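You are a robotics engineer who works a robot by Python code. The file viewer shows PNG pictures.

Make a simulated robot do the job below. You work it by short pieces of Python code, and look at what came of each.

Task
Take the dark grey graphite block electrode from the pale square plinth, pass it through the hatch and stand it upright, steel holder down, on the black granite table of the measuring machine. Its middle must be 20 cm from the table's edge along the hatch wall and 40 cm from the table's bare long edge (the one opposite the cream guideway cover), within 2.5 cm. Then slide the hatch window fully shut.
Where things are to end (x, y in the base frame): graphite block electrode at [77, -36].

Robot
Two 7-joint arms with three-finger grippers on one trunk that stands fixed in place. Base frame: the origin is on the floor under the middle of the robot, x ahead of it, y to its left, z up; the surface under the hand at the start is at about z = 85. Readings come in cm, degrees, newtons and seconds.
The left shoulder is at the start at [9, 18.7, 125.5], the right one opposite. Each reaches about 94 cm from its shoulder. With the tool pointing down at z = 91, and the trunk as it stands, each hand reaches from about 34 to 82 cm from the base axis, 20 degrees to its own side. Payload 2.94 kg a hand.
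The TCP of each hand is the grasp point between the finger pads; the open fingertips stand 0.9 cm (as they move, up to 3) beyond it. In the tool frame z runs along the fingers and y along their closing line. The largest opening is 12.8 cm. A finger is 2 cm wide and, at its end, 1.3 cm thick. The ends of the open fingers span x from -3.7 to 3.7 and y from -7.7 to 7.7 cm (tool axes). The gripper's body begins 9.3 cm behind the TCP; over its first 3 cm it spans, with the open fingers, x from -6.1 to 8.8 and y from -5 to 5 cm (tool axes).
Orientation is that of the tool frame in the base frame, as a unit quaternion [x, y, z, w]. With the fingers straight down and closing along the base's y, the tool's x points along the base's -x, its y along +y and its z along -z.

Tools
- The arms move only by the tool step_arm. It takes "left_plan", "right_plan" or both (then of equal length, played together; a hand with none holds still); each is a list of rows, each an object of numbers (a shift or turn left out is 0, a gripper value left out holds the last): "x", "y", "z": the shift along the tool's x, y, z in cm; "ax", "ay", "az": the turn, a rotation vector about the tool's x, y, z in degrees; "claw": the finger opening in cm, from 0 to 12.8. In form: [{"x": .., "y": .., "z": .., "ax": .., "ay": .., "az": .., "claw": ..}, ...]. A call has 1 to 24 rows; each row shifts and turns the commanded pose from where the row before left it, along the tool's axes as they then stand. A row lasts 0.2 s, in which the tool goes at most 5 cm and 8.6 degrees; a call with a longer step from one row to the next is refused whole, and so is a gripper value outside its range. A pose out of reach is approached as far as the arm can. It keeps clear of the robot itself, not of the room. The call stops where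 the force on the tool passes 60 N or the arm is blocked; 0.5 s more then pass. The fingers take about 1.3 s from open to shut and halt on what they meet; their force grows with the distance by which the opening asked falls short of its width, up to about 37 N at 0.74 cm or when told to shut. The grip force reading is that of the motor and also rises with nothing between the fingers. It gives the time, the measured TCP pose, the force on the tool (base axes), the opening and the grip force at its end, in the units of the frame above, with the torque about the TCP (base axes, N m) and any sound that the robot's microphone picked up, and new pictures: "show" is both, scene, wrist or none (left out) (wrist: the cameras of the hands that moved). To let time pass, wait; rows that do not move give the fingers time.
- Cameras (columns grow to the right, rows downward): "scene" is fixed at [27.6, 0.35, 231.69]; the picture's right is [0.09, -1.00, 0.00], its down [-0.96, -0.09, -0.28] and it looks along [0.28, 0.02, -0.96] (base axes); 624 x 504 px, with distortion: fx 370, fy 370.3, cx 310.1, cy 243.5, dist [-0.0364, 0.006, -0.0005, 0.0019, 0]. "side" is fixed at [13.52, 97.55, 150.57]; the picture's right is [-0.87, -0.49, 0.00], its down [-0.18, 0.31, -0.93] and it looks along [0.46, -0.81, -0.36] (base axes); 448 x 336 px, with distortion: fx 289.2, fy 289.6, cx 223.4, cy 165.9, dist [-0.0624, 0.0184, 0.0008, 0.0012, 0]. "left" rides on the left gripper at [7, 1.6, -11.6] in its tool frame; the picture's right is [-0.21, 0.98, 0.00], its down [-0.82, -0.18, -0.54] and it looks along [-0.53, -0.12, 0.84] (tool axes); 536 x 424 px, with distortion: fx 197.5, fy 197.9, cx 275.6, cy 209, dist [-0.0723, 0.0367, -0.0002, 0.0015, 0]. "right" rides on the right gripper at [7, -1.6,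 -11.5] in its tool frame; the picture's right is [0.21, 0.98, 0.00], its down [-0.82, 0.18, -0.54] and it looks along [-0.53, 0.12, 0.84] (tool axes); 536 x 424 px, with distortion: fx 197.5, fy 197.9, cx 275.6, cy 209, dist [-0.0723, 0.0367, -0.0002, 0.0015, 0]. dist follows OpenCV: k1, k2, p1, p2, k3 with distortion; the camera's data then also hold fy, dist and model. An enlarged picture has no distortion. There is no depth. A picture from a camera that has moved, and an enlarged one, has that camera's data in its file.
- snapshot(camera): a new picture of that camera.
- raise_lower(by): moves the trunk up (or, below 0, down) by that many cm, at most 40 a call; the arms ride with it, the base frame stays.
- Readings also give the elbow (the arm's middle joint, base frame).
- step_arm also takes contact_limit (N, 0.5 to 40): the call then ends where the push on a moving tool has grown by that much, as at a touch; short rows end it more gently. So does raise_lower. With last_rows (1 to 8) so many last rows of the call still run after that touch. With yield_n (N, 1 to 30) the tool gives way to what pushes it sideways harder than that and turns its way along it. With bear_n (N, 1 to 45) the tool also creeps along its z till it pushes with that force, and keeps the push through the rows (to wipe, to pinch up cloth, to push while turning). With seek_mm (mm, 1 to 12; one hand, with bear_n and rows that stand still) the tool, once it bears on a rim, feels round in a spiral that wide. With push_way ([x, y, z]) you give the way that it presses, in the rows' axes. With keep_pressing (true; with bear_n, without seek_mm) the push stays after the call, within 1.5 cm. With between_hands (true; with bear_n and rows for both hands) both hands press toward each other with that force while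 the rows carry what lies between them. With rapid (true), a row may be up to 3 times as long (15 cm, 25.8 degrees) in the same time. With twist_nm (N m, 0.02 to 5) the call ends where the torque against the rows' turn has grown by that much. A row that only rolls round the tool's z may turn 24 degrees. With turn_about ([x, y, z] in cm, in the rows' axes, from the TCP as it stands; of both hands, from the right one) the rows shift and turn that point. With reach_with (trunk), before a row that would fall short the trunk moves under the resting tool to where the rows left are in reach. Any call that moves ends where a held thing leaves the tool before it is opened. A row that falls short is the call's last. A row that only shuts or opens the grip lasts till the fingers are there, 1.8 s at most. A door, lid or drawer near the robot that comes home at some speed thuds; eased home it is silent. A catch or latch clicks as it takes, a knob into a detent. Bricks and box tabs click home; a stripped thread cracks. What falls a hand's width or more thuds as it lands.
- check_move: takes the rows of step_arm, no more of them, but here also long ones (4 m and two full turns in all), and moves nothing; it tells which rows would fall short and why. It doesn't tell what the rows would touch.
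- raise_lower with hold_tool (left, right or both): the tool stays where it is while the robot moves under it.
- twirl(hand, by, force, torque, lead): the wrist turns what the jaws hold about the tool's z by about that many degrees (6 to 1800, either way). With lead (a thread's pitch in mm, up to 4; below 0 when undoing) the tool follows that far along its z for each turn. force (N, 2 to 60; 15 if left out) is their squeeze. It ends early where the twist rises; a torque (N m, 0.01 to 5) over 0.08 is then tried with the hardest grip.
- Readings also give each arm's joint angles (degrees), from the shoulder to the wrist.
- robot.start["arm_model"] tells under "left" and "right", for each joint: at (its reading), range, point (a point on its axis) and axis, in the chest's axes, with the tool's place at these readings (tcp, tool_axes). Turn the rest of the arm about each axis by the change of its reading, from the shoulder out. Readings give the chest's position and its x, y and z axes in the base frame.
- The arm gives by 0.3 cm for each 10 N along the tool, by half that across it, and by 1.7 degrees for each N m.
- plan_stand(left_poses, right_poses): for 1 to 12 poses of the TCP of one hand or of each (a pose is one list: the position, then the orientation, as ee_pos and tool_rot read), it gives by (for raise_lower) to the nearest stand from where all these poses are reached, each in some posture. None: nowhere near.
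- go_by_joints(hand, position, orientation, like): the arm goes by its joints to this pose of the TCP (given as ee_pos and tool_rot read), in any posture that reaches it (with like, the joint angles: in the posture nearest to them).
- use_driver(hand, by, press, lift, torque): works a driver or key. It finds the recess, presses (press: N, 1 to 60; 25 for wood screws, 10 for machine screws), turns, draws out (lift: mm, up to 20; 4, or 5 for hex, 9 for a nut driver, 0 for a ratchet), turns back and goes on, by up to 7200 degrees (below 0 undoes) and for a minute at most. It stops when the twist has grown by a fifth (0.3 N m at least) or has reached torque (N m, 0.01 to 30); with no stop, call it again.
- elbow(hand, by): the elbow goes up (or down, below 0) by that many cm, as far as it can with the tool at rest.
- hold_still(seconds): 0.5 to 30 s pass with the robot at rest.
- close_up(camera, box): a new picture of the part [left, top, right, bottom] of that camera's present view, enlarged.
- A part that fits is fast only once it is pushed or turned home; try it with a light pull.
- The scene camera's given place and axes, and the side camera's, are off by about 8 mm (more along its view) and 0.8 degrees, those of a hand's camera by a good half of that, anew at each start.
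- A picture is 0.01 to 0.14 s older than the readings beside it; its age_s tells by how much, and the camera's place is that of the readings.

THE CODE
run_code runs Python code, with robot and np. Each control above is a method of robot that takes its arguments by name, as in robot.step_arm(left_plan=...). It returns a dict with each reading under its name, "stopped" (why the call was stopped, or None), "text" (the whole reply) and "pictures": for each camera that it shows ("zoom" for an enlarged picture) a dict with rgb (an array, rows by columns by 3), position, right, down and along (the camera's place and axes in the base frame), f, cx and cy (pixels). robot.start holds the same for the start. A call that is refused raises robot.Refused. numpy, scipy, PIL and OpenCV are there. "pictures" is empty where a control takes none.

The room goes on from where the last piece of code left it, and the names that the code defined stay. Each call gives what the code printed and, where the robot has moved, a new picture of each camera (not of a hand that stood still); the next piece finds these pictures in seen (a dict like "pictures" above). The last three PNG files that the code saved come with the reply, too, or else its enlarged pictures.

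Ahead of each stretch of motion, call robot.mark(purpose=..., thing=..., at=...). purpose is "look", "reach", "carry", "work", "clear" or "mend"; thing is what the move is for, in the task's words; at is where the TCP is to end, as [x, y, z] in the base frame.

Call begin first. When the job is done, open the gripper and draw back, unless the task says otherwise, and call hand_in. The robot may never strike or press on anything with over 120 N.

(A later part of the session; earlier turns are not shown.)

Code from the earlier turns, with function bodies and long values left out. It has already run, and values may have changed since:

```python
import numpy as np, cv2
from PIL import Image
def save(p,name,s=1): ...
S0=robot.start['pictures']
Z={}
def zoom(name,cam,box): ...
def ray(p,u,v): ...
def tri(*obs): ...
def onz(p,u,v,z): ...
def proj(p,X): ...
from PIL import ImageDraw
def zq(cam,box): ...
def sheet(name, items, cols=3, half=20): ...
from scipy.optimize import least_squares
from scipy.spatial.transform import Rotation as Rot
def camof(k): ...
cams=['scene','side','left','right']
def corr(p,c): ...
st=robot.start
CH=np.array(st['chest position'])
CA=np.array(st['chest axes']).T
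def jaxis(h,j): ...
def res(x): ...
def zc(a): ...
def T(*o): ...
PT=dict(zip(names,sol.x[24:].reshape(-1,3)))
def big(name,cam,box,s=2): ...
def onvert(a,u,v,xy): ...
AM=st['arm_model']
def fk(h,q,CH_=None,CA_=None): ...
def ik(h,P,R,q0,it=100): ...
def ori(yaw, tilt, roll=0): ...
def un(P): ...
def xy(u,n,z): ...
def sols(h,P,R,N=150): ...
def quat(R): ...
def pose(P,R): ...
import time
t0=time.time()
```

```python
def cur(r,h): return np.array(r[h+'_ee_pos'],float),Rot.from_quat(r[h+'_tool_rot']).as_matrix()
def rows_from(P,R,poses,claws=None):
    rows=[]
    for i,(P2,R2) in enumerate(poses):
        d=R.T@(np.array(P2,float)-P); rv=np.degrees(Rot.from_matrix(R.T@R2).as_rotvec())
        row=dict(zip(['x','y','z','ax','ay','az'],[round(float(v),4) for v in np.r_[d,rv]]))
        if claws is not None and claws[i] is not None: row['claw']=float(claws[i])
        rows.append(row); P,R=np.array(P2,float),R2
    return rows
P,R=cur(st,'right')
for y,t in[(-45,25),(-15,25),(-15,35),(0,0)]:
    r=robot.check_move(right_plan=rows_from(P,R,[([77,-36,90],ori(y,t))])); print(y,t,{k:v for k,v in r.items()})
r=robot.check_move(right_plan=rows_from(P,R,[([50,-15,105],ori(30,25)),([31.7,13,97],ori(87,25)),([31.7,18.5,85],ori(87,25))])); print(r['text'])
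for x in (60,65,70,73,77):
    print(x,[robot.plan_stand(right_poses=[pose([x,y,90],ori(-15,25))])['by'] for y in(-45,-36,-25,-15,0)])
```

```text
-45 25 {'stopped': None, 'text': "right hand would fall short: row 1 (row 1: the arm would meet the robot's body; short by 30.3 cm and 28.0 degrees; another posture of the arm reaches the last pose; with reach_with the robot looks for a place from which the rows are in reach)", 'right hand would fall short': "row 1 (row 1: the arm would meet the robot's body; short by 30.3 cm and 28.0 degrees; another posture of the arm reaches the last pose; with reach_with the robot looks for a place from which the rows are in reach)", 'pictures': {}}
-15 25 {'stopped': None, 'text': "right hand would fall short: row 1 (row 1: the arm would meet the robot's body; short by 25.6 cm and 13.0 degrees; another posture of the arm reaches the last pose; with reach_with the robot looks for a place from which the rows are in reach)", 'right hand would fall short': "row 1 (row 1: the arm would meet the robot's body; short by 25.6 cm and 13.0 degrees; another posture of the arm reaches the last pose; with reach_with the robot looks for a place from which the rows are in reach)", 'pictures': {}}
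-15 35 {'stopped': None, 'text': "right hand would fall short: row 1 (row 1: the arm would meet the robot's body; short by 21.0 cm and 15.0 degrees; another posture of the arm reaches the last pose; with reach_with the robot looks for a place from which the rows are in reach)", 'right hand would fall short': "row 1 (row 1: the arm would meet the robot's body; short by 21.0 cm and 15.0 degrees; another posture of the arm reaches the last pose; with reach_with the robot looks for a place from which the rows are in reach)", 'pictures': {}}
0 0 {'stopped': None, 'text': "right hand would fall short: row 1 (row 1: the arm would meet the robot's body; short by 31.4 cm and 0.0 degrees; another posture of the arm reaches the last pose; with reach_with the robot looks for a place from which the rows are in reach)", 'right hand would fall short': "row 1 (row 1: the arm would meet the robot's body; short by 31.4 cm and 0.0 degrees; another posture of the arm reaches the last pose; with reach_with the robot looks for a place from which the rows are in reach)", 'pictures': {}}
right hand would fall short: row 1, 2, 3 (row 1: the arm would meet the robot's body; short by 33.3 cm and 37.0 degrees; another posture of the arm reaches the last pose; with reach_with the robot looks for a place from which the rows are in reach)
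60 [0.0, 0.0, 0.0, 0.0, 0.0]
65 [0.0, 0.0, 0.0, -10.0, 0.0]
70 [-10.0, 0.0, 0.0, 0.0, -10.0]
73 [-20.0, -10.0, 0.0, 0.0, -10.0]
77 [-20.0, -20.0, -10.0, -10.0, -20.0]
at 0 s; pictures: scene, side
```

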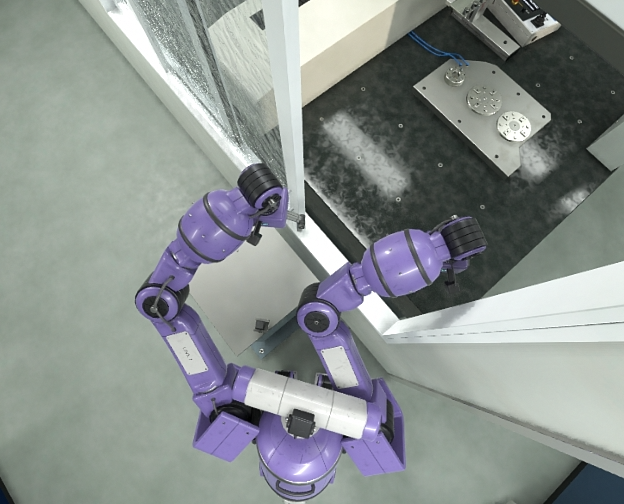

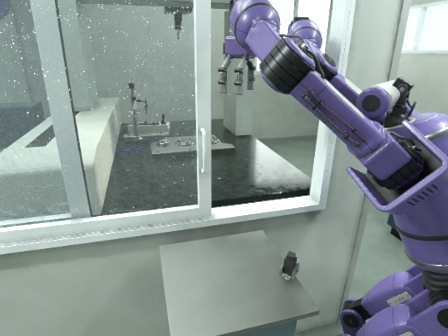

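```python
def interp(P,R,P2,R2,n):
    rv=Rot.from_matrix(R.T@R2).as_rotvec(); P2=np.array(P2,float)
    return [(P+(P2-P)*k/n,R@Rot.from_rotvec(rv*k/n).as_matrix()) for k in range(1,n+1)]
def track(h,q,poses):
    out=[]
    for P_,R_ in poses:
        q,ok=ik(h,P_,R_,q); out.append((q,ok))
    return out
P,R=cur(st,'right'); q0=np.array(st['right_joint angles']); q0[5]=115
for name,(P2,R2) in {'down':(P+[0,0,-45],R),'fwd':(P+[25,0,0],R),'left':(P+[0,24,-20],R),'right':(P+[0,-24,0],R),'back':(P+[-20,0,0],R),'tgt':(np.array([77,-36,90]),ori(0,0)),'tilt':(P+[20,0,0],ori(0,60))}.items():
    ps=interp(P,R,P2,R2,12)
    r=robot.check_move(right_plan=rows_from(P,R,ps)); print(name,r['text'][:260])
    for i,(q,ok) in enumerate(track('right',q0,ps)):
        if i%2==1: print('   ',i+1,q.round(0),ok,fk('right',q)[2][3].round(0))
```

```text
down right hand would fall short: row 1, 2, 3, 4, 5, 6, 7, 8, 9, 10, 11, 12 (row 1: the arm would meet the robot's body; short by 0.6 cm and 0.0 degrees; another posture of the arm reaches the last pose; with reach_with the robot looks for a place from which the ro
    2 [151.  -4.  94.  99.  60. 109. 111.] True [ 35.   0. 142.]
    4 [146.  -9.  98. 108.  65. 103. 108.] True [ 36.   2. 138.]
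    6 [141. -12. 102. 114.  72.  97. 106.] True [ 37.   3. 134.]
    8 [135. -15. 107. 118.  81.  92. 105.] True [ 38.   4. 130.]
    10 [129. -17. 112. 119.  90.  87. 104.] True [ 38.   4. 126.]
    12 [123. -18. 117. 118.  98.  82. 104.] True [ 38.   3. 121.]
fwd right hand would fall short: row 8, 9, 10, 11, 12 (row 8: the arm would meet the robot's body; short by 1.1 cm and 0.0 degrees; no clear posture reaches the last pose from here; it does with the tool turned by [0.0, -30.0, 0.0] degrees about the base axes; wit
    2 [155.   4.  95.  79.  59. 115. 121.] True [ 35.  -4. 146.]
    4 [154.   8.  98.  69.  62. 115. 129.] True [ 37.  -6. 146.]
    6 [153.  13. 101.  57.  65. 115. 137.] True [ 38. -10. 146.]
    8 [151.  21. 107.  40.  65. 115. 148.] True [ 39. -15. 146.]
    10 [148.  36. 147.  11.  35. 115. 168.] False [ 40. -23. 144.]
    12 [164.  20. 135.  61.  32.  96. 148.] False [ 34. -13. 151.]
left right hand would fall short: row 1, 2, 3, 4, 5, 6, 7, 8, 9, 10, 11, 12 (row 1: the arm would meet the robot's body; short by 0.9 cm and 0.0 degrees; another posture of the arm reaches the last pose; with reach_with the robot looks for a place from which the ro
    2 [155.  -7.  93.  95.  59. 114. 116.] True [ 34.   2. 143.]
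    4 [153. -14.  94. 100.  62. 114. 118.] True [ 32.   5. 140.]
    6 [152. -21.  95. 104.  65. 113. 122.] True [ 31.   8. 137.]
    8 [169. -22. 122. 107.  61.  98. 134.] True [ 24.  10. 142.]
    10 [170. -23. 130. 105.  63.  95. 139.] False [ 24.  10. 142.]
    12 [170. -23. 138. 102.  65.  92. 145.] False [ 24.  11. 141.]
right right hand would fall short: row 8, 9, 10, 11, 12 (row 8: the arm would meet the robot's body; short by 1.4 cm and 0.0 degrees; another posture of the arm reaches the last pose; with reach_with the robot looks for a place from which the rows are in reach)
    2 [156.   6.  92.  86.  56. 113. 112.] True [ 35.  -5. 147.]
    4 [155.  11.  92.  83.  55. 112. 110.] True [ 36.  -8. 147.]
    6 [155.  17.  92.  79.  55. 111. 108.] True [ 37. -12. 148.]
    8 [154.  22.  92.  74.  55. 110. 108.] True [ 37. -15. 148.]
    10 [153.  28.  92.  69.  55. 110. 107.] True [ 37. -19. 149.]
    12 [153.  35.  93.  61.  56. 110. 108.] True [ 37. -23. 148.]
back right hand would fall short: row 2, 3, 4, 5, 6, 7, 8, 9, 10, 11, 12 (row 2: the arm would meet the robot's body; short by 0.5 cm and 0.0 degrees; the last pose is in reach with the trunk moved by 5.0 cm; with reach_with the robot looks for a place from which t
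    2 [158.  -1.  90.  94.  53. 114. 110.] True [ 33.  -1. 146.]
    4 [160.  -3.  89. 100.  49. 113. 105.] True [ 32.   0. 146.]
    6 [162.  -5.  88. 104.  45. 112. 102.] True [ 31.   1. 147.]
    8 [164.  -6.  87. 109.  41. 111.  98.] True [ 29.   2. 147.]
    10 [166.  -7.  85. 113.  37. 109.  94.] True [ 28.   3. 148.]
    12 [168.  -8.  83. 117.  33. 108.  91.] True [ 27.   3. 149.]
tgt right hand would fall short: row 6, 7, 8, 9, 10, 11, 12 (row 6: the arm would meet the robot's body; short by 3.5 cm and 0.0 degrees; another posture of the arm reaches the last pose; with reach_with the robot looks for a place from which the rows are in reach
    2 [149.   0.  96.  90.  64. 109. 116.] True [ 37.  -2. 141.]
    4 [141.   1. 100.  88.  72. 103. 119.] True [ 40.  -4. 137.]
    6 [134.   3. 104.  82.  78.  97. 123.] True [ 42.  -6. 133.]
    8 [126.   6. 108.  72.  84.  91. 129.] True [ 44.  -9. 129.]
    10 [118.  12. 110.  55.  87.  86. 137.] True [ 46. -14. 124.]
    12 [104.  31. 109.  10.  90.  82. 161.] False [ 44. -28. 119.]
tilt right hand would fall short: row 5, 6, 7, 8, 9, 10, 11, 12 (row 5: the arm would meet the robot's body; short by 0.4 cm and 1.0 degrees; another posture of the arm reaches the last pose; with reach_with the robot looks for a place from which the rows are in re
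    2 [156.  -0.  92.  90.  65. 110. 117.] True [ 34.  -2. 146.]
    4 [156.  -1.  92.  93.  74. 105. 118.] True [ 34.  -1. 145.]
    6 [156.  -3.  93.  97.  83.  98. 118.] True [ 34.  -0. 145.]
    8 [155.  -4.  95. 100.  93.  92. 117.] True [ 34.   1. 144.]
    10 [154.  -6.  97. 103. 104.  86. 114.] True [ 34.   1. 143.]
    12 [152.  -7. 100. 106. 117.  80. 111.] True [ 35.   2. 141.]
at 0 s; pictures: scene, side
```

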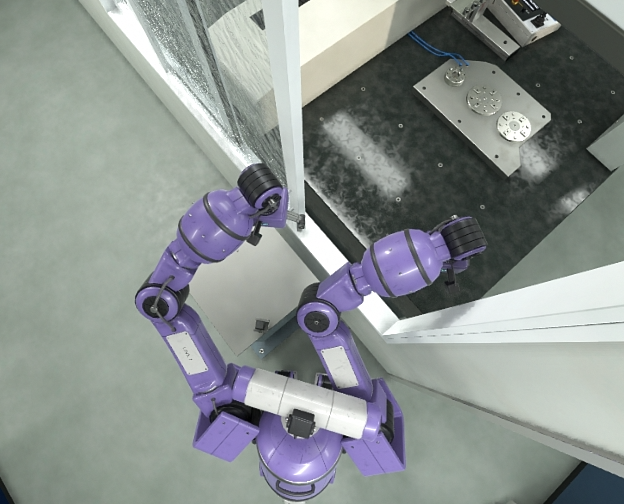

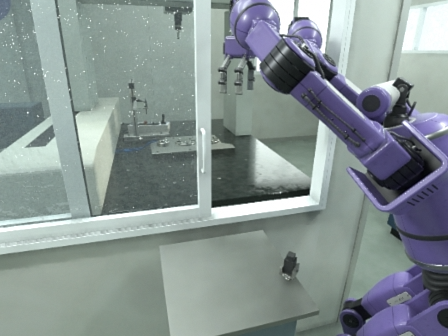

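```python
print('head right end',onz(zc('0_scene'),378,425,139.4))
print('waist',onvert('0_side',436,285,[-8,0]), 'torso front',[ (lambda o,d:(o+d*(-o[1]/d[1])).round(0))(*ray(zc('0_side'),u,v)) for u,v in[(395,210),(400,240),(412,262),(422,275),(425,290),(400,120),(430,113)]])
def spheres(h,q,claw=12.8,held=False):
    P,R,pts,axs=fk(h,q); S=[]
    for t in (0,.33,.66): S.append((*(pts[2]+(pts[3]-pts[2])*t),5.3))     #0-2 upper
    S.append((*pts[3],7.5)); S.append((*pts[4],5))                            #3 elbow,4
    for t in (.35,.6): S.append((*(pts[4]+(pts[5]-pts[4])*t),7))             #5,6
    S.append((*pts[5],6))                                                    #7
    sg=1 if h=='left' else -1
    L=[(x,y,-13,4.6) for x in(-3,3) for y in(-2,2)]+[(7.5,1.6*sg,-12,2.6)]     #8-11 body,12 cam
    w=claw/2+.7
    L+=[(x,y*w,z,1.3) for x,y in((2.7,1),(-2.7,1),(0,-1)) for z in(-5,0.5)]   #13-18
    if held: L.append((0,0,3,4))
    for x,y,z,r in L: S.append((*(P+R@[x,y,z]),r))
    return np.array(S),P,R
def boxd(X,lo,hi):
    lo=np.array(lo);hi=np.array(hi); d=np.maximum(lo-X,X-hi)
    return np.linalg.norm(np.maximum(d,0),axis=-1)+np.minimum(d.max(-1),0)
def capd(X,a,b,r):
    a=np.array(a,float);b=np.array(b,float); t=np.clip((X-a)@(b-a)/((b-a)@(b-a)),0,1)
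    return np.linalg.norm(X-a-t[:,None]*(b-a),axis=1)-r
def clear(S,sash=54.4,other=None,elec=(31.66,18.92,80)):
    X=S[:,:3]; r=S[:,3]; U=un(X); D={}
    D['jamb']=boxd(U,[-200,42.1,0],[3.7,51,250])-r
    D['sill']=boxd(U,[-200,42.1,0],[200,51,86])-r
    D['sash']=boxd(U,[sash,43.8,0],[200,47,250])-r
    D['handle']=boxd(U,[sash+2.7,39.4,107],[sash+4.1,44,125])-r
    D['plinth']=boxd(U,[33,-6.2,0],[77,38,80])-r
    D['table']=boxd(U,[-11,60.3,0],[200,300,85])-r
    if elec is not None: D['elec']=capd(X,np.array(elec)+[0,0,3],np.array(elec)+[0,0,7],3.5)-r
    D['head']=(capd(X,[16,12,139.4],[10.5,-13,139.4],4.5)-r)
    D['torso']=(capd(X,[2,0,121],[-8,0,99],12.5)-r)[1:]
    if other is not None:
        D['other']=(np.linalg.norm(X[:,None]-other[None,:,:3],axis=2)-r[:,None]-other[None,:,3]).min(1)
    return D
def show(D): return {k:(round(float(v.min()),1),int(v.argmin())) for k,v in D.items()}
qL0=np.array(st['left_joint angles']); qR0=np.array(st['right_joint angles'])
SL=spheres('left',qL0)[0]
print(show(clear(spheres('right',qR0)[0],other=SL)))
def jpath(h,qa,qb,n=20,verbose=False,claw=12.8,held=False,**kw):
    Pa=fk(h,qa)[0];Pb=fk(h,qb)[0]; M={}; dev=0; sink=0
    for t in np.linspace(0,1,n+1):
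        S,P,R=spheres(h,qa+(qb-qa)*t,claw,held); D=show(clear(S,**kw))
        for k,v in D.items():
            if k not in M or v[0]<M[k][0]: M[k]=(*v,round(float(t),2))
        dev=max(dev,capd(P[None],Pa,Pb,0)[0]); sink=max(sink,min(Pa[2],Pb[2])-P[2])
        if verbose: print(round(t,2),P.round(0),R[:,2].round(2),'el',S[3,:3].round(0),{k:v for k,v in D.items() if v[0]<8})
    return M,dev,sink
Rg=ori(87,30); Ppre=np.array([31.66,18.5,85])-Rg[:,2]*12
for seed in ([74,25,-72,122,46,-79,18],[53,14,-55,121,35,-96,-2],[41,3,-45,121,24,-105,-18]):
    q,ok=ik('right',Ppre,Rg,seed); print(q.round(0),ok)
    print(jpath('right',qR0,q,10,True,other=SL))
```

```text
head right end [ 10.56 -17.33 139.4 ]
waist [-12.41   1.19  81.88] torso front [array([  4.,   0., 104.]), array([ 1.,  0., 94.]), array([-4.,  0., 87.]), array([-8.,  0., 83.]), array([-10.,   0.,  78.]), array([  9.,   0., 133.]), array([  2.,   0., 136.])]
{'jamb': (2.0, 12), 'sill': (44.8, 0), 'sash': (28.0, 5), 'handle': (34.7, 3), 'plinth': (54.4, 0), 'table': (50.9, 18), 'elec': (47.8, 0), 'head': (0.1, 0), 'torso': (9.0, 0), 'other': (10.3, 3)}
[ 77.  36. -60. 139.  58. -83.  22.] True
0.0 [ 49. -28. 138.] [ 0.  0. -1.] el [ 34.  -2. 146.] {'jamb': (2.0, 12), 'head': (0.1, 0)}
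0.1 [ 46. -42. 141.] [ 0.06 -0.44 -0.89] el [ 38.  -5. 143.] {'jamb': (-1.0, 11), 'head': (1.8, 0)}
0.2 [ 38. -51. 149.] [-0.07 -0.82 -0.57] el [ 40.  -7. 140.] {'jamb': (-3.9, 7), 'head': (3.6, 0)}
0.3 [ 29. -51. 162.] [-0.3  -0.95 -0.08] el [ 43. -10. 136.] {'jamb': (-7.4, 11), 'head': (5.3, 0)}
0.4 [ 23. -41. 173.] [-0.48 -0.76  0.44] el [ 44. -12. 132.] {'jamb': (-8.6, 9), 'head': (7.0, 0)}
0.5 [ 23. -23. 179.] [-0.51 -0.29  0.81] el [ 46. -15. 128.] {'jamb': (0.3, 9)}
0.6 [ 27.  -3. 175.] [-0.36  0.29  0.89] el [ 46. -18. 123.] {'jamb': (4.1, 1)}
0.7 [ 33.  15. 161.] [-0.14  0.77  0.62] el [ 45. -21. 118.] {'jamb': (2.7, 1), 'other': (0.5, 18)}
0.8 [ 38.  24. 139.] [0.05 0.99 0.11] el [ 44. -24. 114.] {'jamb': (0.1, 2), 'other': (0.0, 16)}
0.9 [ 37.  23. 115.] [ 0.11  0.88 -0.46] el [ 42. -27. 109.] {'jamb': (-2.9, 2)}
1.0 [31. 13. 95.] [ 0.03  0.5  -0.87] el [ 39. -30. 105.] {'jamb': (-5.3, 2), 'elec': (7.5, 16)}
({'jamb': (-8.6, 9, 0.4), 'sill': (11.6, 3, 1.0), 'sash': (24.2, 3, 0.3), 'handle': (23.6, 17, 0.9), 'plinth': (13.7, 18, 1.0), 'table': (15.6, 3, 1.0), 'elec': (7.5, 16, 1.0), 'head': (0.1, 0, 0.0), 'torso': (9.0, 0, 0.0), 'other': (0.0, 16, 0.8)}, np.float64(50.39231862259669), 0)
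[  56.   18.  -41.  138.   48. -108.    3.] True
0.0 [ 49. -28. 138.] [ 0.  0. -1.] el [ 34.  -2. 146.] {'jamb': (2.0, 12), 'head': (0.1, 0)}
0.1 [ 47. -42. 139.] [ 0.02 -0.48 -0.88] el [ 38.  -4. 141.] {'jamb': (0.6, 12), 'head': (2.3, 0)}
0.2 [ 42. -51. 147.] [-0.11 -0.86 -0.5 ] el [ 41.  -6. 136.] {'jamb': (0.1, 11), 'head': (4.5, 0)}
0.3 [ 37. -51. 159.] [-0.26 -0.96  0.05] el [ 43.  -8. 131.] {'jamb': (-3.4, 12), 'head': (6.6, 0)}
0.4 [ 35. -41. 170.] [-0.3  -0.74  0.6 ] el [ 45. -10. 125.] {'jamb': (-4.7, 11)}
0.5 [ 38. -25. 175.] [-0.18 -0.27  0.95] el [ 45. -12. 119.] {'jamb': (-2.8, 16)}
0.6 [ 44.  -6. 170.] [0.04 0.3  0.95] el [ 44. -14. 113.] {'jamb': (6.4, 1)}
0.7 [ 48.  10. 155.] [0.24 0.75 0.62] el [ 42. -16. 107.] {'jamb': (4.8, 2), 'other': (-3.0, 18)}
0.8 [ 48.  19. 133.] [0.31 0.95 0.07] el [ 39. -19. 102.] {'jamb': (2.9, 2), 'other': (4.1, 8)}
0.9 [ 42.  19. 112.] [ 0.22  0.84 -0.49] el [ 34. -21.  97.] {'jamb': (-1.2, 3), 'sill': (3.5, 3)}
1.0 [31. 13. 95.] [ 0.03  0.5  -0.87] el [ 29. -23.  92.] {'jamb': (-2.4, 3), 'sill': (0.7, 3), 'elec': (7.5, 16)}
({'jamb': (-4.7, 11, 0.4), 'sill': (0.7, 3, 1.0), 'sash': (13.6, 18, 0.7), 'handle': (14.8, 18, 0.8), 'plinth': (13.7, 18, 1.0), 'table': (16.7, 3, 0.9), 'elec': (7.5, 16, 1.0), 'head': (0.1, 0, 0.0), 'torso': (9.0, 0, 0.0), 'other': (-3.0, 18, 0.7)}, np.float64(39.30649418172292), 0)
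[  51.   12.  -38.  138.   44. -114.   -3.] True
0.0 [ 49. -28. 138.] [ 0.  0. -1.] el [ 34.  -2. 146.] {'jamb': (2.0, 12), 'head': (0.1, 0)}
0.1 [ 47. -42. 139.] [ 0.01 -0.49 -0.87] el [ 38.  -3. 141.] {'jamb': (0.8, 12), 'head': (2.4, 0)}
0.2 [ 43. -50. 147.] [-0.12 -0.87 -0.48] el [ 41.  -5. 136.] {'jamb': (0.4, 11), 'head': (4.7, 0)}
0.3 [ 39. -50. 158.] [-0.25 -0.97  0.08] el [ 43.  -7. 130.] {'jamb': (-2.4, 12), 'head': (6.9, 0)}
0.4 [ 38. -41. 169.] [-0.25 -0.74  0.63] el [ 44.  -9. 124.] {'jamb': (-2.7, 11)}
0.5 [ 42. -25. 173.] [-0.09 -0.26  0.96] el [ 44. -11. 117.] {'jamb': (-0.1, 16)}
0.6 [ 48.  -6. 167.] [0.14 0.29 0.95] el [ 43. -13. 111.] {'jamb': (7.4, 1), 'other': (6.4, 12)}
0.7 [ 51.   9. 152.] [0.33 0.73 0.59] el [ 40. -15. 105.] {'jamb': (6.1, 2), 'other': (-2.4, 18)}
0.8 [ 50.  18. 131.] [0.38 0.93 0.04] el [ 37. -17.  99.] {'jamb': (3.8, 3), 'sill': (6.4, 3), 'other': (4.1, 8)}
0.9 [ 43.  19. 111.] [ 0.25  0.83 -0.5 ] el [ 32. -19.  94.] {'jamb': (1.0, 3), 'sill': (3.0, 3)}
1.0 [31. 13. 95.] [ 0.03  0.5  -0.87] el [ 26. -21.  90.] {'jamb': (1.8, 3), 'sill': (2.7, 3), 'elec': (7.5, 16)}
({'jamb': (-2.7, 11, 0.4), 'sill': (2.7, 3, 1.0), 'sash': (10.3, 18, 0.7), 'handle': (11.8, 18, 0.8), 'plinth': (13.7, 18, 1.0), 'table': (18.9, 3, 0.9), 'elec': (7.5, 16, 1.0), 'head': (0.1, 0, 0.0), 'torso': (9.0, 0, 0.0), 'other': (-2.4, 18, 0.7)}, np.float64(37.41909869461042), 0)
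at 0 s; pictures: none, as the robot has not moved
```

```python
def fkv(h,Q):
    Q=np.atleast_2d(Q); N=len(Q); m=AM[h]; R=np.tile(np.eye(3),(N,1,1)); t=np.zeros((N,3)); pts=[]
    for j in range(7):
        p=np.array(m['point'][j]); a=np.array(m['axis'][j]); a=a/np.linalg.norm(a)
        pts.append(R@p+t)
        th=np.radians(Q[:,j]-m['at'][j])[:,None,None]; K=np.array([[0,-a[2],a[1]],[a[2],0,-a[0]],[-a[1],a[0],0]])
        Rj=np.eye(3)+np.sin(th)*K+(1-np.cos(th))*(K@K)
        t=np.einsum('nij,nj->ni',R,p-Rj@p)+t; R=R@Rj
    return CH+(R@np.array(m['tcp'])+t)@CA.T, CA@R@np.array(m['tool_axes']).T, CH+np.stack(pts,1)@CA.T
def sphv(h,Q,claw=12.8,held=False):
    P,R,pts=fkv(h,Q)
    X=[pts[:,2]+(pts[:,3]-pts[:,2])*t for t in(0,.33,.66)]+[pts[:,3],pts[:,4]]+[pts[:,4]+(pts[:,5]-pts[:,4])*t for t in(.35,.6)]+[pts[:,5]]
    r=[5.3]*3+[7.5,5,7,7,6]
    sg=1 if h=='left' else -1; w=claw/2+.7
    L=[(x,y,-13,4.6) for x in(-3,3) for y in(-2,2)]+[(7.5,1.6*sg,-12,2.6)]+[(x,y*w,z,1.3) for x,y in((2.7,1),(-2.7,1),(0,-1)) for z in(-5,0.5)]
    if held: L.append((0,0,3,4))
    for l in L: X.append(P+R@np.array(l[:3])); r.append(l[3])
    return np.stack(X,1),np.array(r),P,R
def clearv(X,r,sash=54.4,other=None,elec=None,skip=()):
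    N,K,_=X.shape; Xf=X.reshape(-1,3); U=un(X); D={}
    D['jamb']=boxd(U,[-200,42.1,0],[3.7,51,250])-r
    D['sill']=boxd(U,[-200,42.1,0],[200,51,86])-r
    D['sash']=boxd(U,[sash,43.8,0],[200,47,250])-r
    D['handle']=boxd(U,[sash+2.7,39.4,107],[58.5,44,125])-r
    D['plinth']=boxd(U,[33,-6.2,0],[77,38,80])-r
    D['table']=boxd(U,[-11,60.3,0],[200,300,85])-r
    if elec is not None: D['elec']=capd(Xf,np.array(elec)+[0,0,3],np.array(elec)+[0,0,7],3.5).reshape(N,K)-r
    D['head']=capd(Xf,[16,12,139.4],[11,-13,139.4],4.5).reshape(N,K)-r; D['head'][:,:2]+=6
    D['torso']=(capd(Xf,[2,0,121],[-9,0,99],12.5).reshape(N,K)-r)[:,1:]
    if other is not None:
        D['other']=(np.linalg.norm(X[:,:,None]-other[None,None,:,:3],axis=3)-r[None,:,None]-other[None,None,:,3]).min(2)
    return {k:v for k,v in D.items() if k not in skip}
def seg(qs,n=12):
    return np.concatenate([np.linspace(a,b,n+1)[1:] for a,b in zip(qs[:-1],qs[1:])])
def report(h,qs,n=12,claw=12.8,held=False,verbose=False,up=None,**kw):
    for a,b in zip(qs[:-1],qs[1:]):
        Q=seg([a,b],n); X,r,P,R=sphv(h,Q,claw,held); D=clearv(X,r,**kw); Pa=fkv(h,a)[0][0]
        print(' ->',np.round(b),'P',P[-1].round(0),'z',R[-1][:,2].round(2),'el',X[-1,3].round(0),'dev',capd(P,Pa,P[-1],0).max().round(1),'sink',(min(Pa[2],P[-1,2])-P[:,2].min()).round(1),'len',np.linalg.norm(np.diff(np.vstack([Pa,P]),axis=0),axis=1).sum().round(0),
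          '' if up is None else ('tilt %.0f'%np.degrees(np.arccos(np.clip((R@up)[:,2].min(),-1,1)))),{k:(round(float(v.min()),1),int(v.min(0).argmin())) for k,v in D.items() if v.min()<9})
        if verbose:
            for i in range(n): print('      ',P[i].round(0),R[i][:,2].round(2),X[i,3].round(0),{k:round(float(v[i].min()),1) for k,v in D.items() if v[i].min()<8})
def optpath(h,q0,init,goal=None,claw=12.8,held=False,margin=7,up=None,free0=None,n=10,nfev=60,**kw):
    rg=np.array(AM[h]['range']); lo=rg[:,0]+8; hi=rg[:,1]-8; lo[1]=-3
    init=np.clip(np.array(init,float),lo+.01,hi-.01); m=len(init)
    def f(x):
        qs=list(x.reshape(m,7)); 
        if free0 is None: qs=[q0]+qs
        Q=np.vstack([qs[0],seg(qs,n)]); X,r,P,R=sphv(h,Q,claw,held); D=clearv(X[1:],r,**kw); res=[]
        for k,v in D.items():
            mg=margin if k not in('elec','table','plinth') else min(margin,4)
            res.append(np.maximum(mg-v.min(1),0)*1.0)
        res.append((np.diff(qs,axis=0)/40).ravel()); res.append((np.diff(P,axis=0)/6).ravel())
        for i in range(len(qs)-1):
            Ps=P[i*n:(i+1)*n+1]; res.append(np.maximum(capd(Ps,Ps[0],Ps[-1]+1e-6,0)-14,0)); res.append(np.maximum(min(Ps[0,2],Ps[-1,2])-Ps[:,2]-2.5,0))
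        if up is not None: res.append(((R@up)[:,:2]*3).ravel())
        if goal is not None:
            if len(goal)==7: res.append((qs[-1]-goal)*3)
            else: res.append((P[-1]-goal[0])*10); res.append((R[-1]-goal[1]).ravel()*200)
        if free0 is not None: res.append((P[0]-free0[0])*10); res.append((R[0]-free0[1]).ravel()*200)
        return np.concatenate(res)
    s=least_squares(f,init.ravel(),bounds=(np.tile(lo,m),np.tile(hi,m)),max_nfev=nfev,x_scale=30)
    qs=list(s.x.reshape(m,7)); return ([q0]+qs if free0 is None else qs),s.cost
E0=np.array([31.66,18.92,79.84]); t0=time.time(); RES={}
for tilt,roll in((25,0),(-25,0)):
    Rg=ori(87,tilt,roll); Ppre=E0+[0,0,3.6]-Rg[:,2]*14
    for k,init in enumerate([[[120,0,0,50,60,0,60],[130,15,-120,120,40,-30,70]],[[110,0,20,50,-40,30,0],[130,15,-120,120,-140,30,-110]]]):
        qs,c=optpath('right',qR0,init,(Ppre,Rg),other=SL,elec=E0); RES[tilt,roll,k]=qs
        print(tilt,roll,k,round(c,1),time.time()-t0); report('right',qs,other=SL,elec=E0)
```

```text
25 0 0 200.0 0.2942323684692383
 -> [ 43.  -3. -42.  81. -27.  74. 159.] P [ 31.  26. 107.] z [-0.33  0.5   0.81] el [ 19. -13.  88.] dev 15.7 sink 0.0 len 100.0  {'jamb': (-0.2, 18), 'sill': (7.9, 3), 'sash': (4.1, 7), 'handle': (5.6, 7), 'plinth': (1.4, 6), 'elec': (-0.5, 7), 'head': (7.9, 0), 'torso': (6.6, 0), 'other': (1.4, 8)}
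 -> [ 140.   35. -115.  136.   59.  -31.   59.] P [32. 13. 96.] z [ 0.02  0.42 -0.91] el [ 42. -19. 140.] dev 17.4 sink 0.0 len 59.0  {'jamb': (2.8, 2), 'sill': (5.6, 3), 'plinth': (4.9, 6), 'elec': (1.4, 7), 'torso': (8.3, 0), 'other': (4.5, 14)}
25 0 1 136.7 0.9054994583129883
 -> [ 49.  -3. -20.  72. -58. 107. -48.] P [33. 18. 99.] z [-0.74  0.53  0.42] el [ 23. -13.  90.] dev 14.0 sink 0.0 len 92.0  {'jamb': (0.6, 12), 'sill': (4.5, 6), 'sash': (4.0, 7), 'handle': (6.7, 7), 'plinth': (1.5, 6), 'elec': (3.4, 15), 'head': (7.8, 0), 'torso': (7.5, 0), 'other': (4.3, 13)}
 -> [ 153.   28. -126.  136. -140.   19.  -97.] P [32. 13. 96.] z [ 0.02  0.42 -0.91] el [ 39. -14. 146.] dev 15.4 sink 1.5 len 38.0  {'jamb': (6.8, 2), 'sill': (6.9, 3), 'plinth': (7.3, 5), 'elec': (2.2, 18), 'head': (7.1, 0), 'torso': (8.9, 0)}
-25 0 0 216.1 1.4365742206573486
 -> [ 17.   3. -28. 112.  42.  -4. -10.] P [52. 11. 95.] z [0.81 0.56 0.19] el [  4. -20.  86.] dev 19.8 sink 0.0 len 115.0  {'jamb': (0.9, 12), 'sill': (4.9, 5), 'sash': (7.5, 18), 'plinth': (3.0, 12), 'elec': (6.8, 11), 'head': (8.3, 0), 'torso': (5.1, 0), 'other': (8.3, 3)}
 -> [ 124.   -3.  -86.   79.  103. -100.   20.] P [32. 24. 96.] z [-0.03 -0.4  -0.92] el [ 40.   1. 125.] dev 18.9 sink 2.6 len 71.0  {'jamb': (8.0, 3), 'sill': (7.7, 3), 'plinth': (6.0, 12), 'elec': (2.8, 12), 'torso': (6.0, 0)}
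-25 0 1 135.2 2.147348403930664
 -> [ 45.  -3. -22.  75. -26. 107.  26.] P [ 36.  11. 107.] z [-0.55  0.18  0.82] el [ 21. -13.  89.] dev 8.8 sink 0.0 len 72.0  {'jamb': (1.2, 12), 'sill': (4.2, 6), 'sash': (4.9, 7), 'handle': (7.8, 7), 'plinth': (0.8, 6), 'elec': (7.6, 11), 'head': (7.8, 0), 'torso': (7.1, 0), 'other': (6.4, 12)}
 -> [ 127.   -3.  -88.   79.  -74.   97. -160.] P [32. 24. 96.] z [-0.03 -0.4  -0.91] el [ 39.   2. 126.] dev 16.1 sink 0.0 len 44.0  {'sill': (8.8, 5), 'plinth': (4.3, 6), 'elec': (4.4, 18), 'torso': (7.7, 0)}
at 0 s; pictures: none, as the robot has not moved
```

```python
def optpath(h,q0,init,goal=None,claw=12.8,held=False,margin=7,up=None,free0=None,n=10,nfev=60,wup=3,wdown=0.5,j2lo=-3,**kw):
    rg=np.array(AM[h]['range']); lo=rg[:,0]+8; hi=rg[:,1]-8; lo[1]=j2lo; lo[3]=20
    init=np.clip(np.array(init,float),lo+.01,hi-.01); m=len(init)
    def f(x):
        qs=list(x.reshape(m,7)); 
        if free0 is None: qs=[q0]+qs
        Q=np.vstack([qs[0],seg(qs,n)]); X,r,P,R=sphv(h,Q,claw,held); D=clearv(X[1:],r,**kw); res=[]
        for k,v in D.items():
            mg=margin if k not in('elec','table') else min(margin,5)
            res.append(np.maximum(mg-v.min(1),0)*1.0)
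        res.append((np.diff(qs,axis=0)/50).ravel()); res.append((np.diff(P,axis=0)/6).ravel()); res.append((np.diff(R,axis=0)*3).ravel())
        for i in range(len(qs)-1):
            Ps=P[i*n:(i+1)*n+1]; res.append(np.maximum(capd(Ps,Ps[0],Ps[-1]+1e-6,0)-14,0)); res.append(np.maximum(min(Ps[0,2],Ps[-1,2])-Ps[:,2]-2.5,0))
        if up is not None: res.append((((R@up)-[0,0,1])*wup).ravel())
        else: res.append((R[:,2,2]+1)*wdown)
        if goal is not None:
            if len(goal)==7: res.append((qs[-1]-goal)*3)
            else: res.append((P[-1]-goal[0])*10); res.append((R[-1]-goal[1]).ravel()*200)
        if free0 is not None: res.append((P[0]-free0[0])*10); res.append((R[0]-free0[1]).ravel()*200)
        return np.concatenate(res)
    s=least_squares(f,init.ravel(),bounds=(np.tile(lo,m),np.tile(hi,m)),max_nfev=nfev,x_scale=30)
    qs=list(s.x.reshape(m,7)); return ([q0]+qs if free0 is None else qs),s.cost
rs=np.random.RandomState(1); t0=time.time()
for tilt,ends in((25,[[140,25,-125,136,40,-25,80],[150,25,-126,136,-140,20,-97]]),(-25,[[124,3,-86,79,103,-100,20],[127,3,-88,79,-74,97,-160]])):
  Rg=ori(87,tilt); Ppre=E0+[0,0,3.6]-Rg[:,2]*14
  for nv in(1,2):
    out=[]
    for k in range(6):
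        e=np.array(ends[k%2],float)
        init=[qR0+(e-qR0)*(i+1)/(nv+1)+rs.randn(7)*[8,5,20,5,50,40,30] for i in range(nv)]
        for v in init: v[3]=40; v[0]=110; v[1]=10
        out.append(optpath('right',qR0,init+[e],(Ppre,Rg),other=SL,elec=E0,nfev=40))
    out.sort(key=lambda a:a[1]); RES[tilt,nv]=out
    print(tilt,nv,[round(c) for _,c in out],time.time()-t0)
    for qs,c in out[:2]: print(round(c)); report('right',qs,other=SL,elec=E0)
```

```text
25 1 [160, 160, 160, 177, 236, 374] 2.4795498847961426
160
 -> [ 51.  -3. -18.  74. -62. 107. -51.] P [ 35.  19. 100.] z [-0.76  0.55  0.34] el [ 24. -12.  90.] dev 14.7 sink 0.0 len 92.0  {'jamb': (0.4, 12), 'sill': (4.4, 7), 'sash': (4.0, 7), 'handle': (6.7, 7), 'plinth': (3.6, 6), 'elec': (6.1, 16), 'head': (7.7, 0), 'torso': (7.8, 0), 'other': (3.6, 13)}
 -> [ 152.   29. -125.  136. -137.   20. -100.] P [32. 13. 96.] z [ 0.02  0.42 -0.91] el [ 39. -14. 145.] dev 15.6 sink 1.1 len 39.0  {'jamb': (6.3, 2), 'sill': (7.1, 3), 'elec': (3.0, 18), 'head': (7.4, 0)}
160
 -> [ 52.  -3. -17.  74. -62. 107. -49.] P [ 35.  19. 100.] z [-0.76  0.56  0.34] el [ 25. -12.  91.] dev 14.7 sink 0.0 len 92.0  {'jamb': (0.5, 12), 'sill': (4.3, 7), 'sash': (3.9, 7), 'handle': (6.6, 7), 'plinth': (3.7, 6), 'elec': (6.1, 16), 'head': (7.7, 0), 'torso': (7.8, 0), 'other': (3.6, 13)}
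 -> [ 151.   29. -124.  136. -135.   21. -102.] P [32. 13. 96.] z [ 0.02  0.42 -0.91] el [ 39. -14. 145.] dev 15.6 sink 1.0 len 39.0  {'jamb': (6.1, 2), 'sill': (7.1, 3), 'elec': (2.9, 18), 'head': (7.5, 0)}
25 2 [60, 60, 309, 373, 376, 407] 7.656216859817505
60
 -> [ 90.  -3.  58.  44.   0. 107.  32.] P [ 64. -27. 122.] z [-0.42 -0.58  0.7 ] el [ 40.  -9. 107.] dev 6.6 sink 0.0 len 28.0  {'jamb': (3.0, 12), 'head': (7.0, 0), 'other': (7.5, 4)}
 -> [ 59.   0. -20.  96. -81. 107. -92.] P [ 33.  20. 104.] z [-0.78  0.58 -0.23] el [ 29. -13.  93.] dev 14.4 sink 0.0 len 68.0  {'jamb': (7.0, 3), 'sill': (6.7, 3), 'sash': (6.4, 7), 'other': (8.4, 14)}
 -> [ 153.   28. -126.  136. -139.   19.  -97.] P [32. 13. 96.] z [ 0.02  0.42 -0.91] el [ 39. -14. 146.] dev 14.6 sink 0.6 len 39.0  {'jamb': (6.8, 2), 'sill': (6.6, 3), 'elec': (3.6, 18), 'head': (7.1, 0), 'other': (6.6, 7)}
60
 -> [ 90.  -3.  58.  44.   0. 107.  33.] P [ 64. -27. 122.] z [-0.42 -0.58  0.7 ] el [ 40.  -9. 107.] dev 6.6 sink 0.0 len 27.0  {'jamb': (3.0, 12), 'head': (7.0, 0), 'other': (7.5, 4)}
 -> [ 59.   0. -20.  96. -81. 107. -92.] P [ 33.  20. 104.] z [-0.78  0.58 -0.23] el [ 29. -13.  93.] dev 14.4 sink 0.0 len 68.0  {'jamb': (7.0, 3), 'sill': (6.7, 3), 'sash': (6.4, 7), 'other': (8.4, 14)}
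 -> [ 153.   28. -126.  136. -139.   19.  -97.] P [32. 13. 96.] z [ 0.02  0.42 -0.91] el [ 39. -14. 146.] dev 14.6 sink 0.6 len 39.0  {'jamb': (6.8, 2), 'sill': (6.6, 3), 'elec': (3.6, 18), 'head': (7.1, 0), 'other': (6.6, 7)}
-25 1 [153, 153, 153, 242, 242, 1003] 10.13891315460205
153
 -> [ 51.  -3. -19.  77. -27. 107.  -1.] P [ 37.  10. 111.] z [-0.64  0.19  0.75] el [ 24. -12.  90.] dev 9.3 sink 0.0 len 70.0  {'jamb': (0.9, 12), 'sill': (5.4, 6), 'sash': (4.3, 7), 'handle': (7.0, 7), 'plinth': (4.4, 6), 'head': (7.7, 0), 'torso': (7.7, 0), 'other': (6.5, 11)}
 -> [ 126.   -3.  -87.   79.  -75.   98. -160.] P [32. 24. 96.] z [-0.03 -0.4  -0.91] el [ 39.   2. 126.] dev 16.3 sink 0.0 len 46.0  {'sill': (8.6, 5), 'plinth': (7.3, 5), 'elec': (4.8, 18), 'torso': (7.7, 0)}
153
 -> [ 51.  -3. -19.  76. -27. 107.   0.] P [ 37.  10. 111.] z [-0.63  0.19  0.75] el [ 24. -12.  90.] dev 9.3 sink 0.0 len 70.0  {'jamb': (0.9, 12), 'sill': (5.3, 6), 'sash': (4.3, 7), 'handle': (7.0, 7), 'plinth': (4.4, 6), 'head': (7.7, 0), 'torso': (7.8, 0), 'other': (6.6, 11)}
 -> [ 126.   -3.  -88.   79.  -75.   98. -160.] P [32. 24. 96.] z [-0.03 -0.4  -0.91] el [ 39.   2. 126.] dev 16.4 sink 0.0 len 46.0  {'sill': (8.5, 5), 'plinth': (7.3, 5), 'elec': (4.8, 18), 'torso': (7.7, 0)}
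-25 2 [82, 84, 228, 260, 271, 427] 14.80489444732666
82
 -> [ 99.  -3.  65.  47.  21. 107.  60.] P [ 62. -33. 121.] z [-0.54 -0.8   0.25] el [ 42.  -8. 112.] dev 4.1 sink 0.0 len 24.0  {'jamb': (3.2, 12), 'head': (6.9, 0), 'other': (7.2, 4)}
 -> [ 60.   0. -20.  98. -44. 107. -47.] P [ 28.  11. 116.] z [-0.95  0.23  0.23] el [ 29. -13.  93.] dev 14.1 sink 0.0 len 66.0  {'jamb': (7.0, 3), 'sill': (6.7, 3), 'sash': (6.8, 7), 'other': (6.8, 14)}
 -> [ 128.   -3.  -89.   79.  -72.   96. -161.] P [32. 24. 96.] z [-0.03 -0.4  -0.91] el [ 39.   2. 127.] dev 14.1 sink 0.0 len 41.0  {'jamb': (8.1, 3), 'sill': (7.4, 3), 'elec': (5.1, 18), 'torso': (7.6, 0), 'other': (6.5, 14)}
84
 -> [ 96.  -3.  64.  49.  23. 107.  25.] P [ 61. -34. 118.] z [-0.56 -0.79  0.25] el [ 41.  -8. 110.] dev 3.9 sink 0.0 len 25.0  {'jamb': (3.1, 12), 'head': (6.9, 0), 'other': (7.5, 4)}
 -> [ 55.   0. -21.  94. -42. 107. -84.] P [ 29.  12. 114.] z [-0.91  0.24  0.34] el [ 27. -13.  92.] dev 14.1 sink 0.0 len 66.0  {'jamb': (7.1, 3), 'sill': (6.7, 3), 'sash': (6.8, 7), 'torso': (8.9, 0), 'other': (7.2, 14)}
 -> [ 128.   -3.  -89.   79.  -73.   96. -161.] P [32. 24. 96.] z [-0.03 -0.4  -0.91] el [ 39.   2. 127.] dev 14.1 sink 0.0 len 40.0  {'jamb': (7.9, 3), 'sill': (7.3, 3), 'elec': (4.6, 18), 'torso': (7.6, 0), 'other': (6.6, 14)}
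at 0 s; pictures: none, as the robot has not moved
```

```python
t0=time.time()
for tilt in (45,60):
  Rg=ori(87,tilt); Ppre=E0+[0,0,17]
  for nv in(1,2):
    out=[]
    for k in range(8):
        e=np.array([45,3,-45,125,24,-90,-18],float)
        init=[qR0+(e-qR0)*(i+1)/(nv+1)+rs.randn(7)*[15,5,25,25,50,40,30] for i in range(nv)]
        for v in init: v[3]-=30
        out.append(optpath('right',qR0,init+[e],(Ppre,Rg),other=SL,elec=E0,nfev=40,margin=6,j2lo=0))
    out.sort(key=lambda a:a[1]); RES[tilt,nv]=out
    print(tilt,nv,[round(c) for _,c in out],time.time()-t0)
    for qs,c in out[:2]: print(round(c)); report('right',qs,other=SL,elec=E0)
```

```text
45 1 [70, 71, 71, 73, 73, 76, 76, 120] 2.995466947555542
70
 -> [107.   0.  71.  50. 140. -67.  86.] P [ 77. -26. 146.] z [ 0.06 -0.34  0.94] el [ 44.  -8. 117.] dev 15.0 sink 0.2 len 65.0  {'jamb': (5.1, 12), 'head': (6.7, 0), 'other': (7.9, 4)}
 -> [  41.    1.  -35.  135.   35. -104.  -17.] P [32. 19. 97.] z [ 0.04  0.71 -0.71] el [ 19. -15.  88.] dev 16.1 sink 0.0 len 91.0  {'jamb': (6.2, 3), 'sill': (6.0, 3), 'sash': (3.9, 16), 'handle': (4.7, 18), 'elec': (5.8, 14), 'torso': (7.4, 0), 'other': (4.0, 14)}
71
 -> [106.   0.  71.  52. 138. -66.  89.] P [ 77. -26. 145.] z [ 0.07 -0.32  0.95] el [ 43.  -9. 116.] dev 15.0 sink 0.3 len 64.0  {'jamb': (5.0, 12), 'head': (6.7, 0), 'other': (8.1, 4)}
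 -> [  41.    1.  -35.  135.   35. -104.  -16.] P [32. 19. 97.] z [ 0.04  0.71 -0.71] el [ 19. -16.  88.] dev 16.2 sink 0.0 len 91.0  {'jamb': (6.0, 3), 'sill': (5.9, 3), 'sash': (3.8, 16), 'handle': (4.8, 18), 'elec': (5.8, 14), 'torso': (7.6, 0), 'other': (4.3, 14)}
45 2 [37, 37, 37, 40, 40, 48, 75, 119] 10.098352193832397
37
 -> [ 99.   0.  41.  41.  47. 107.  89.] P [ 68. -29. 123.] z [-0.34 -0.93  0.13] el [ 43.  -8. 114.] dev 5.8 sink 0.0 len 28.0  {'jamb': (3.2, 12), 'sash': (5.9, 6), 'head': (6.8, 0), 'other': (6.4, 4)}
 -> [ 36.   0. -13. 118.  29.   7.  30.] P [ 59.   0. 121.] z [0.69 0.24 0.69] el [ 16. -17.  87.] dev 6.9 sink 0.0 len 41.0  {'jamb': (5.8, 3), 'sill': (5.9, 3), 'sash': (7.8, 6), 'torso': (6.8, 0)}
 -> [ 45.   7. -38. 135.  39. -99. -10.] P [32. 19. 97.] z [ 0.04  0.71 -0.71] el [ 22. -19.  89.] dev 11.5 sink 0.0 len 49.0  {'jamb': (6.0, 3), 'sill': (6.2, 3), 'sash': (5.6, 18), 'handle': (6.2, 18), 'elec': (5.8, 14), 'torso': (7.1, 0)}
37
 -> [ 99.   0.  41.  41.  47. 107.  88.] P [ 68. -29. 123.] z [-0.33 -0.93  0.14] el [ 43.  -8. 113.] dev 5.9 sink 0.0 len 28.0  {'jamb': (3.2, 12), 'sash': (5.9, 6), 'head': (6.8, 0), 'other': (6.4, 4)}
 -> [ 36.   0. -13. 119.  29.   5.  30.] P [ 59.   0. 121.] z [0.7  0.25 0.67] el [ 16. -17.  87.] dev 7.1 sink 0.0 len 41.0  {'jamb': (5.8, 3), 'sill': (5.8, 3), 'sash': (7.8, 6), 'torso': (6.8, 0)}
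 -> [ 45.   7. -38. 135.  39. -99. -10.] P [32. 19. 97.] z [ 0.04  0.71 -0.71] el [ 22. -19.  89.] dev 11.3 sink 0.0 len 48.0  {'jamb': (6.0, 3), 'sill': (6.2, 3), 'sash': (5.6, 18), 'handle': (6.3, 18), 'elec': (5.8, 14), 'torso': (7.1, 0)}
60 1 [56, 59, 59, 66, 74, 75, 76, 152] 13.6409010887146
56
 -> [ 97.   0.  92.  76.  90. -64.  31.] P [ 77. -39. 130.] z [ 0.54 -0.11  0.84] el [ 42. -11. 110.] dev 14.3 sink 0.0 len 55.0  {'jamb': (4.2, 12), 'head': (6.9, 0), 'other': (8.2, 3)}
 -> [ 28.   0. -30. 135.  41. -90. -31.] P [32. 19. 97.] z [ 0.05  0.86 -0.5 ] el [ 11. -17.  86.] dev 14.7 sink 0.0 len 89.0  {'jamb': (4.8, 3), 'sill': (5.1, 3), 'sash': (4.8, 18), 'handle': (7.5, 18), 'elec': (4.9, 14), 'torso': (5.5, 0)}
59
 -> [ 81.   0.  48.  79. 153. -39.  53.] P [ 74. -32. 138.] z [ 0.3  -0.28  0.91] el [ 38. -12. 103.] dev 14.9 sink 1.7 len 56.0  {'jamb': (4.2, 12), 'head': (7.2, 0), 'other': (8.2, 3)}
 -> [ 28.   0. -30. 135.  41. -90. -31.] P [32. 19. 97.] z [ 0.05  0.87 -0.5 ] el [ 11. -17.  86.] dev 15.8 sink 0.0 len 87.0  {'jamb': (5.3, 3), 'sill': (5.5, 3), 'sash': (5.5, 18), 'handle': (6.6, 18), 'elec': (5.5, 14), 'torso': (5.5, 0), 'other': (5.1, 14)}
60 2 [35, 35, 38, 38, 39, 40, 40, 44] 21.74851894378662
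35
 -> [101.   0.  42.  42.  52. 107.  90.] P [ 68. -29. 122.] z [-0.32 -0.95  0.02] el [ 43.  -8. 114.] dev 5.7 sink 0.0 len 28.0  {'jamb': (3.2, 12), 'sash': (6.0, 6), 'head': (6.8, 0), 'other': (6.4, 4)}
 -> [ 37.   0. -16. 114.  39.  20.  28.] P [ 58.  -0. 121.] z [0.65 0.1  0.75] el [ 17. -16.  87.] dev 5.6 sink 0.0 len 40.0  {'jamb': (6.0, 3), 'sill': (6.0, 5), 'sash': (7.6, 6), 'torso': (7.0, 0)}
 -> [ 36.  13. -36. 136.  44. -79. -19.] P [32. 19. 97.] z [ 0.05  0.86 -0.5 ] el [ 17. -24.  87.] dev 10.3 sink 0.0 len 48.0  {'jamb': (6.0, 3), 'sill': (6.0, 3), 'sash': (5.8, 18), 'handle': (6.7, 18), 'elec': (5.5, 14), 'torso': (7.2, 0)}
35
 -> [101.   0.  42.  42.  52. 107.  90.] P [ 68. -29. 122.] z [-0.32 -0.95  0.02] el [ 43.  -8. 114.] dev 5.7 sink 0.0 len 28.0  {'jamb': (3.2, 12), 'sash': (6.0, 6), 'head': (6.8, 0), 'other': (6.4, 4)}
 -> [ 37.   0. -16. 114.  39.  20.  28.] P [ 58.  -0. 121.] z [0.65 0.1  0.75] el [ 17. -16.  87.] dev 5.6 sink 0.0 len 40.0  {'jamb': (6.0, 3), 'sill': (6.0, 5), 'sash': (7.6, 6), 'torso': (7.0, 0)}
 -> [ 36.  13. -36. 136.  44. -79. -19.] P [32. 19. 97.] z [ 0.05  0.86 -0.5 ] el [ 17. -24.  87.] dev 10.3 sink 0.0 len 48.0  {'jamb': (6.0, 3), 'sill': (6.0, 3), 'sash': (5.8, 18), 'handle': (6.7, 18), 'elec': (5.5, 14), 'torso': (7.2, 0)}
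at 0 s; pictures: none, as the robot has not moved
```

```python
P,R=cur(st,'left'); q0=qL0.copy(); q0[5]=115
for name,(P2,R2) in {'down':(P+[0,0,-45],R),'sash':(P+[22,-5,-20],R),'left':(P+[0,24,0],R),'back':(P+[-20,0,0],R),'handle':(np.array([67,18,116]),ori(-75,90))}.items():
    ps=interp(P,R,P2,R2,12)
    r=robot.check_move(left_plan=rows_from(P,R,ps)); print(name,r['text'][:260])
    for i,(q,ok) in enumerate(track('left',q0,ps)):
        if i%4==3: print('   ',i+1,q.round(0),ok,fk('left',q)[2][3].round(0))
qh=q
for yaw in(-75,-90):
    ps=[(xy(u,39.5,116),ori(yaw,90)) for u in np.linspace(57.8,7.1,11)]
    for (q,ok),p in zip(track('left',qh,ps),ps):
        X,r,_,_=sphv('left',q,1.3); D=clearv(X,r,sash=un(p[0])[0]-3.4)
        print(yaw,q.round(0),ok,X[0,3].round(0),{k:(round(float(v.min()),1),int(v.argmin())) for k,v in D.items() if v.min()<9})
```

```text
down left hand would fall short: row 12 (row 12: the arm would meet the robot's body; short by 1.9 cm and 0.0 degrees; another posture of the arm reaches the last pose; with reach_with the robot looks for a place from which the rows are in reach)
    4 [ 142.   68.  -88.   95.  -61.   98. -123.] True [ 35.  38. 143.]
    8 [ 130.   69.  -94.  106.  -71.   82. -119.] True [ 36.  40. 137.]
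    12 [ 118.   65. -100.  107.  -84.   68. -115.] True [ 39.  39. 131.]
sash left hand would fall short: row 9, 11, 12 (row 9: the arm would meet the robot's body; short by 2.6 cm and 0.0 degrees; no clear posture reaches the last pose from here; it does with the tool turned by [0.0, -15.0, 0.0] degrees about the base axes; with reach_
    4 [ 145.   54.  -88.   64.  -63.  109. -136.] True [ 38.  30. 145.]
    8 [ 139.   45.  -90.   49.  -67.  104. -145.] True [ 41.  25. 141.]
    12 [ 132.   31.  -91.   25.  -71.  101. -157.] False [ 44.  17. 136.]
left every row is in reach
    4 [ 156.   69.  -94.   73.  -57.  115. -139.] True [ 31.  37. 148.]
    8 [ 161.   75. -105.   71.  -58.  115. -150.] True [ 28.  40. 148.]
    12 [ 167.   78. -116.   65.  -60.  115. -163.] True [ 26.  42. 148.]
back every row is in reach
    4 [ 155.   67.  -84.   86.  -52.  114. -120.] True [ 31.  36. 148.]
    8 [ 159.   72.  -82.   98.  -45.  113. -112.] True [ 29.  39. 149.]
    12 [ 163.   76.  -80.  107.  -38.  112. -104.] True [ 26.  41. 149.]
handle left hand would fall short: row 6, 7, 8, 9, 10, 11, 12 (row 6: the arm would meet the robot's body; short by 0.4 cm and 2.0 degrees; another posture of the arm reaches the last pose; with reach_with the robot looks for a place from which the rows are in reach)
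    4 [ 137.   84.  -78.  100.  -64.   77. -149.] True [ 29.  46. 140.]
    8 [  61.   57.    6.  106.  -85.   79. -172.] False [ 30.  45. 109.]
    12 [ -56.  142.   50.   72. -132.  -69. -125.] True [ 31.  43. 133.]
-75 [ -57.  147.   53.   72. -130.  -65. -125.] True [ 33.  41. 132.] {'sash': (1.9, 14), 'handle': (-1.1, 16)}
-75 [ -54.  144.   54.   85. -129.  -57. -131.] True [ 32.  42. 133.] {'sash': (1.9, 14), 'handle': (-2.5, 14)}
-75 [ -53.  141.   56.   95. -126.  -49. -137.] True [ 31.  43. 134.] {'sash': (1.9, 14), 'handle': (-2.5, 14)}
-75 [ -53.  140.   59.  105. -121.  -43. -145.] True [ 30.  44. 134.] {'sash': (1.9, 16), 'handle': (-2.5, 16)}
-75 [ -55.  140.   63.  113. -113.  -36. -155.] True [ 30.  44. 134.] {'sash': (1.9, 16), 'handle': (-2.5, 16)}
-75 [ -58.  140.   68.  120. -102.  -31. -168.] True [ 31.  44. 133.] {'sash': (1.9, 16), 'handle': (-2.5, 16)}
-75 [ -66.  142.   79.  123. -100.  -24. -172.] False [ 32.  44. 130.] {'sash': (1.8, 16), 'handle': (-2.6, 16)}
-75 [ -66.  144.   81.  125.  -99.  -21. -172.] False [ 33.  42. 130.] {'sash': (1.5, 16), 'handle': (-2.9, 16)}
-75 [ -66.  147.   84.  126.  -98.  -18. -172.] False [ 34.  41. 130.] {'sash': (1.5, 16), 'handle': (-2.9, 16)}
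-75 [ -66.  147.   87.  130.  -97.  -15. -172.] False [ 34.  41. 130.] {'sash': (2.9, 16), 'handle': (-1.5, 16)}
-75 [ -66.  147.   89.  133.  -96.  -12. -172.] False [ 34.  41. 130.] {'sash': (4.4, 16), 'handle': (-0.0, 16)}
-90 [ -66.  147.   70.   63. -149.  -74. -113.] False [ 34.  42. 129.] {'sash': (3.6, 16), 'handle': (-0.8, 16)}
-90 [ -66.  147.   71.   70. -149.  -70. -116.] False [ 34.  42. 129.] {'sash': (2.4, 16), 'handle': (-2.0, 16)}
-90 [ -65.  146.   72.   79. -148.  -64. -119.] True [ 33.  42. 130.] {'sash': (1.7, 14), 'handle': (-2.6, 14)}
-90 [ -65.  144.   73.   90. -147.  -56. -123.] True [ 33.  43. 130.] {'sash': (1.7, 14), 'handle': (-2.6, 16)}
-90 [ -65.  143.   75.   99. -144.  -48. -127.] True [ 32.  43. 131.] {'sash': (1.7, 14), 'handle': (-2.6, 16)}
-90 [ -66.  143.   77.  107. -141.  -40. -132.] True [ 32.  43. 130.] {'sash': (1.7, 16), 'handle': (-2.6, 16)}
-90 [ -66.  145.   79.  114. -133.  -33. -141.] True [ 33.  42. 130.] {'sash': (1.7, 14), 'handle': (-2.6, 14)}
-90 [ -66.  147.   80.  121. -121.  -26. -154.] False [ 34.  41. 130.] {'sash': (2.0, 16), 'handle': (-2.4, 16)}
-90 [ -66.  147.   83.  128. -105.  -20. -169.] False [ 34.  41. 130.] {'sash': (3.6, 16), 'handle': (-0.8, 16)}
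-90 [ -66.  147.   86.  132. -101.  -16. -172.] False [ 34.  41. 130.] {'sash': (5.0, 16), 'handle': (0.6, 16)}
-90 [ -66.  147.   88.  135. -100.  -13. -172.] False [ 34.  41. 130.] {'sash': (6.5, 16), 'handle': (2.1, 16)}
at 0 s; pictures: scene, side
```

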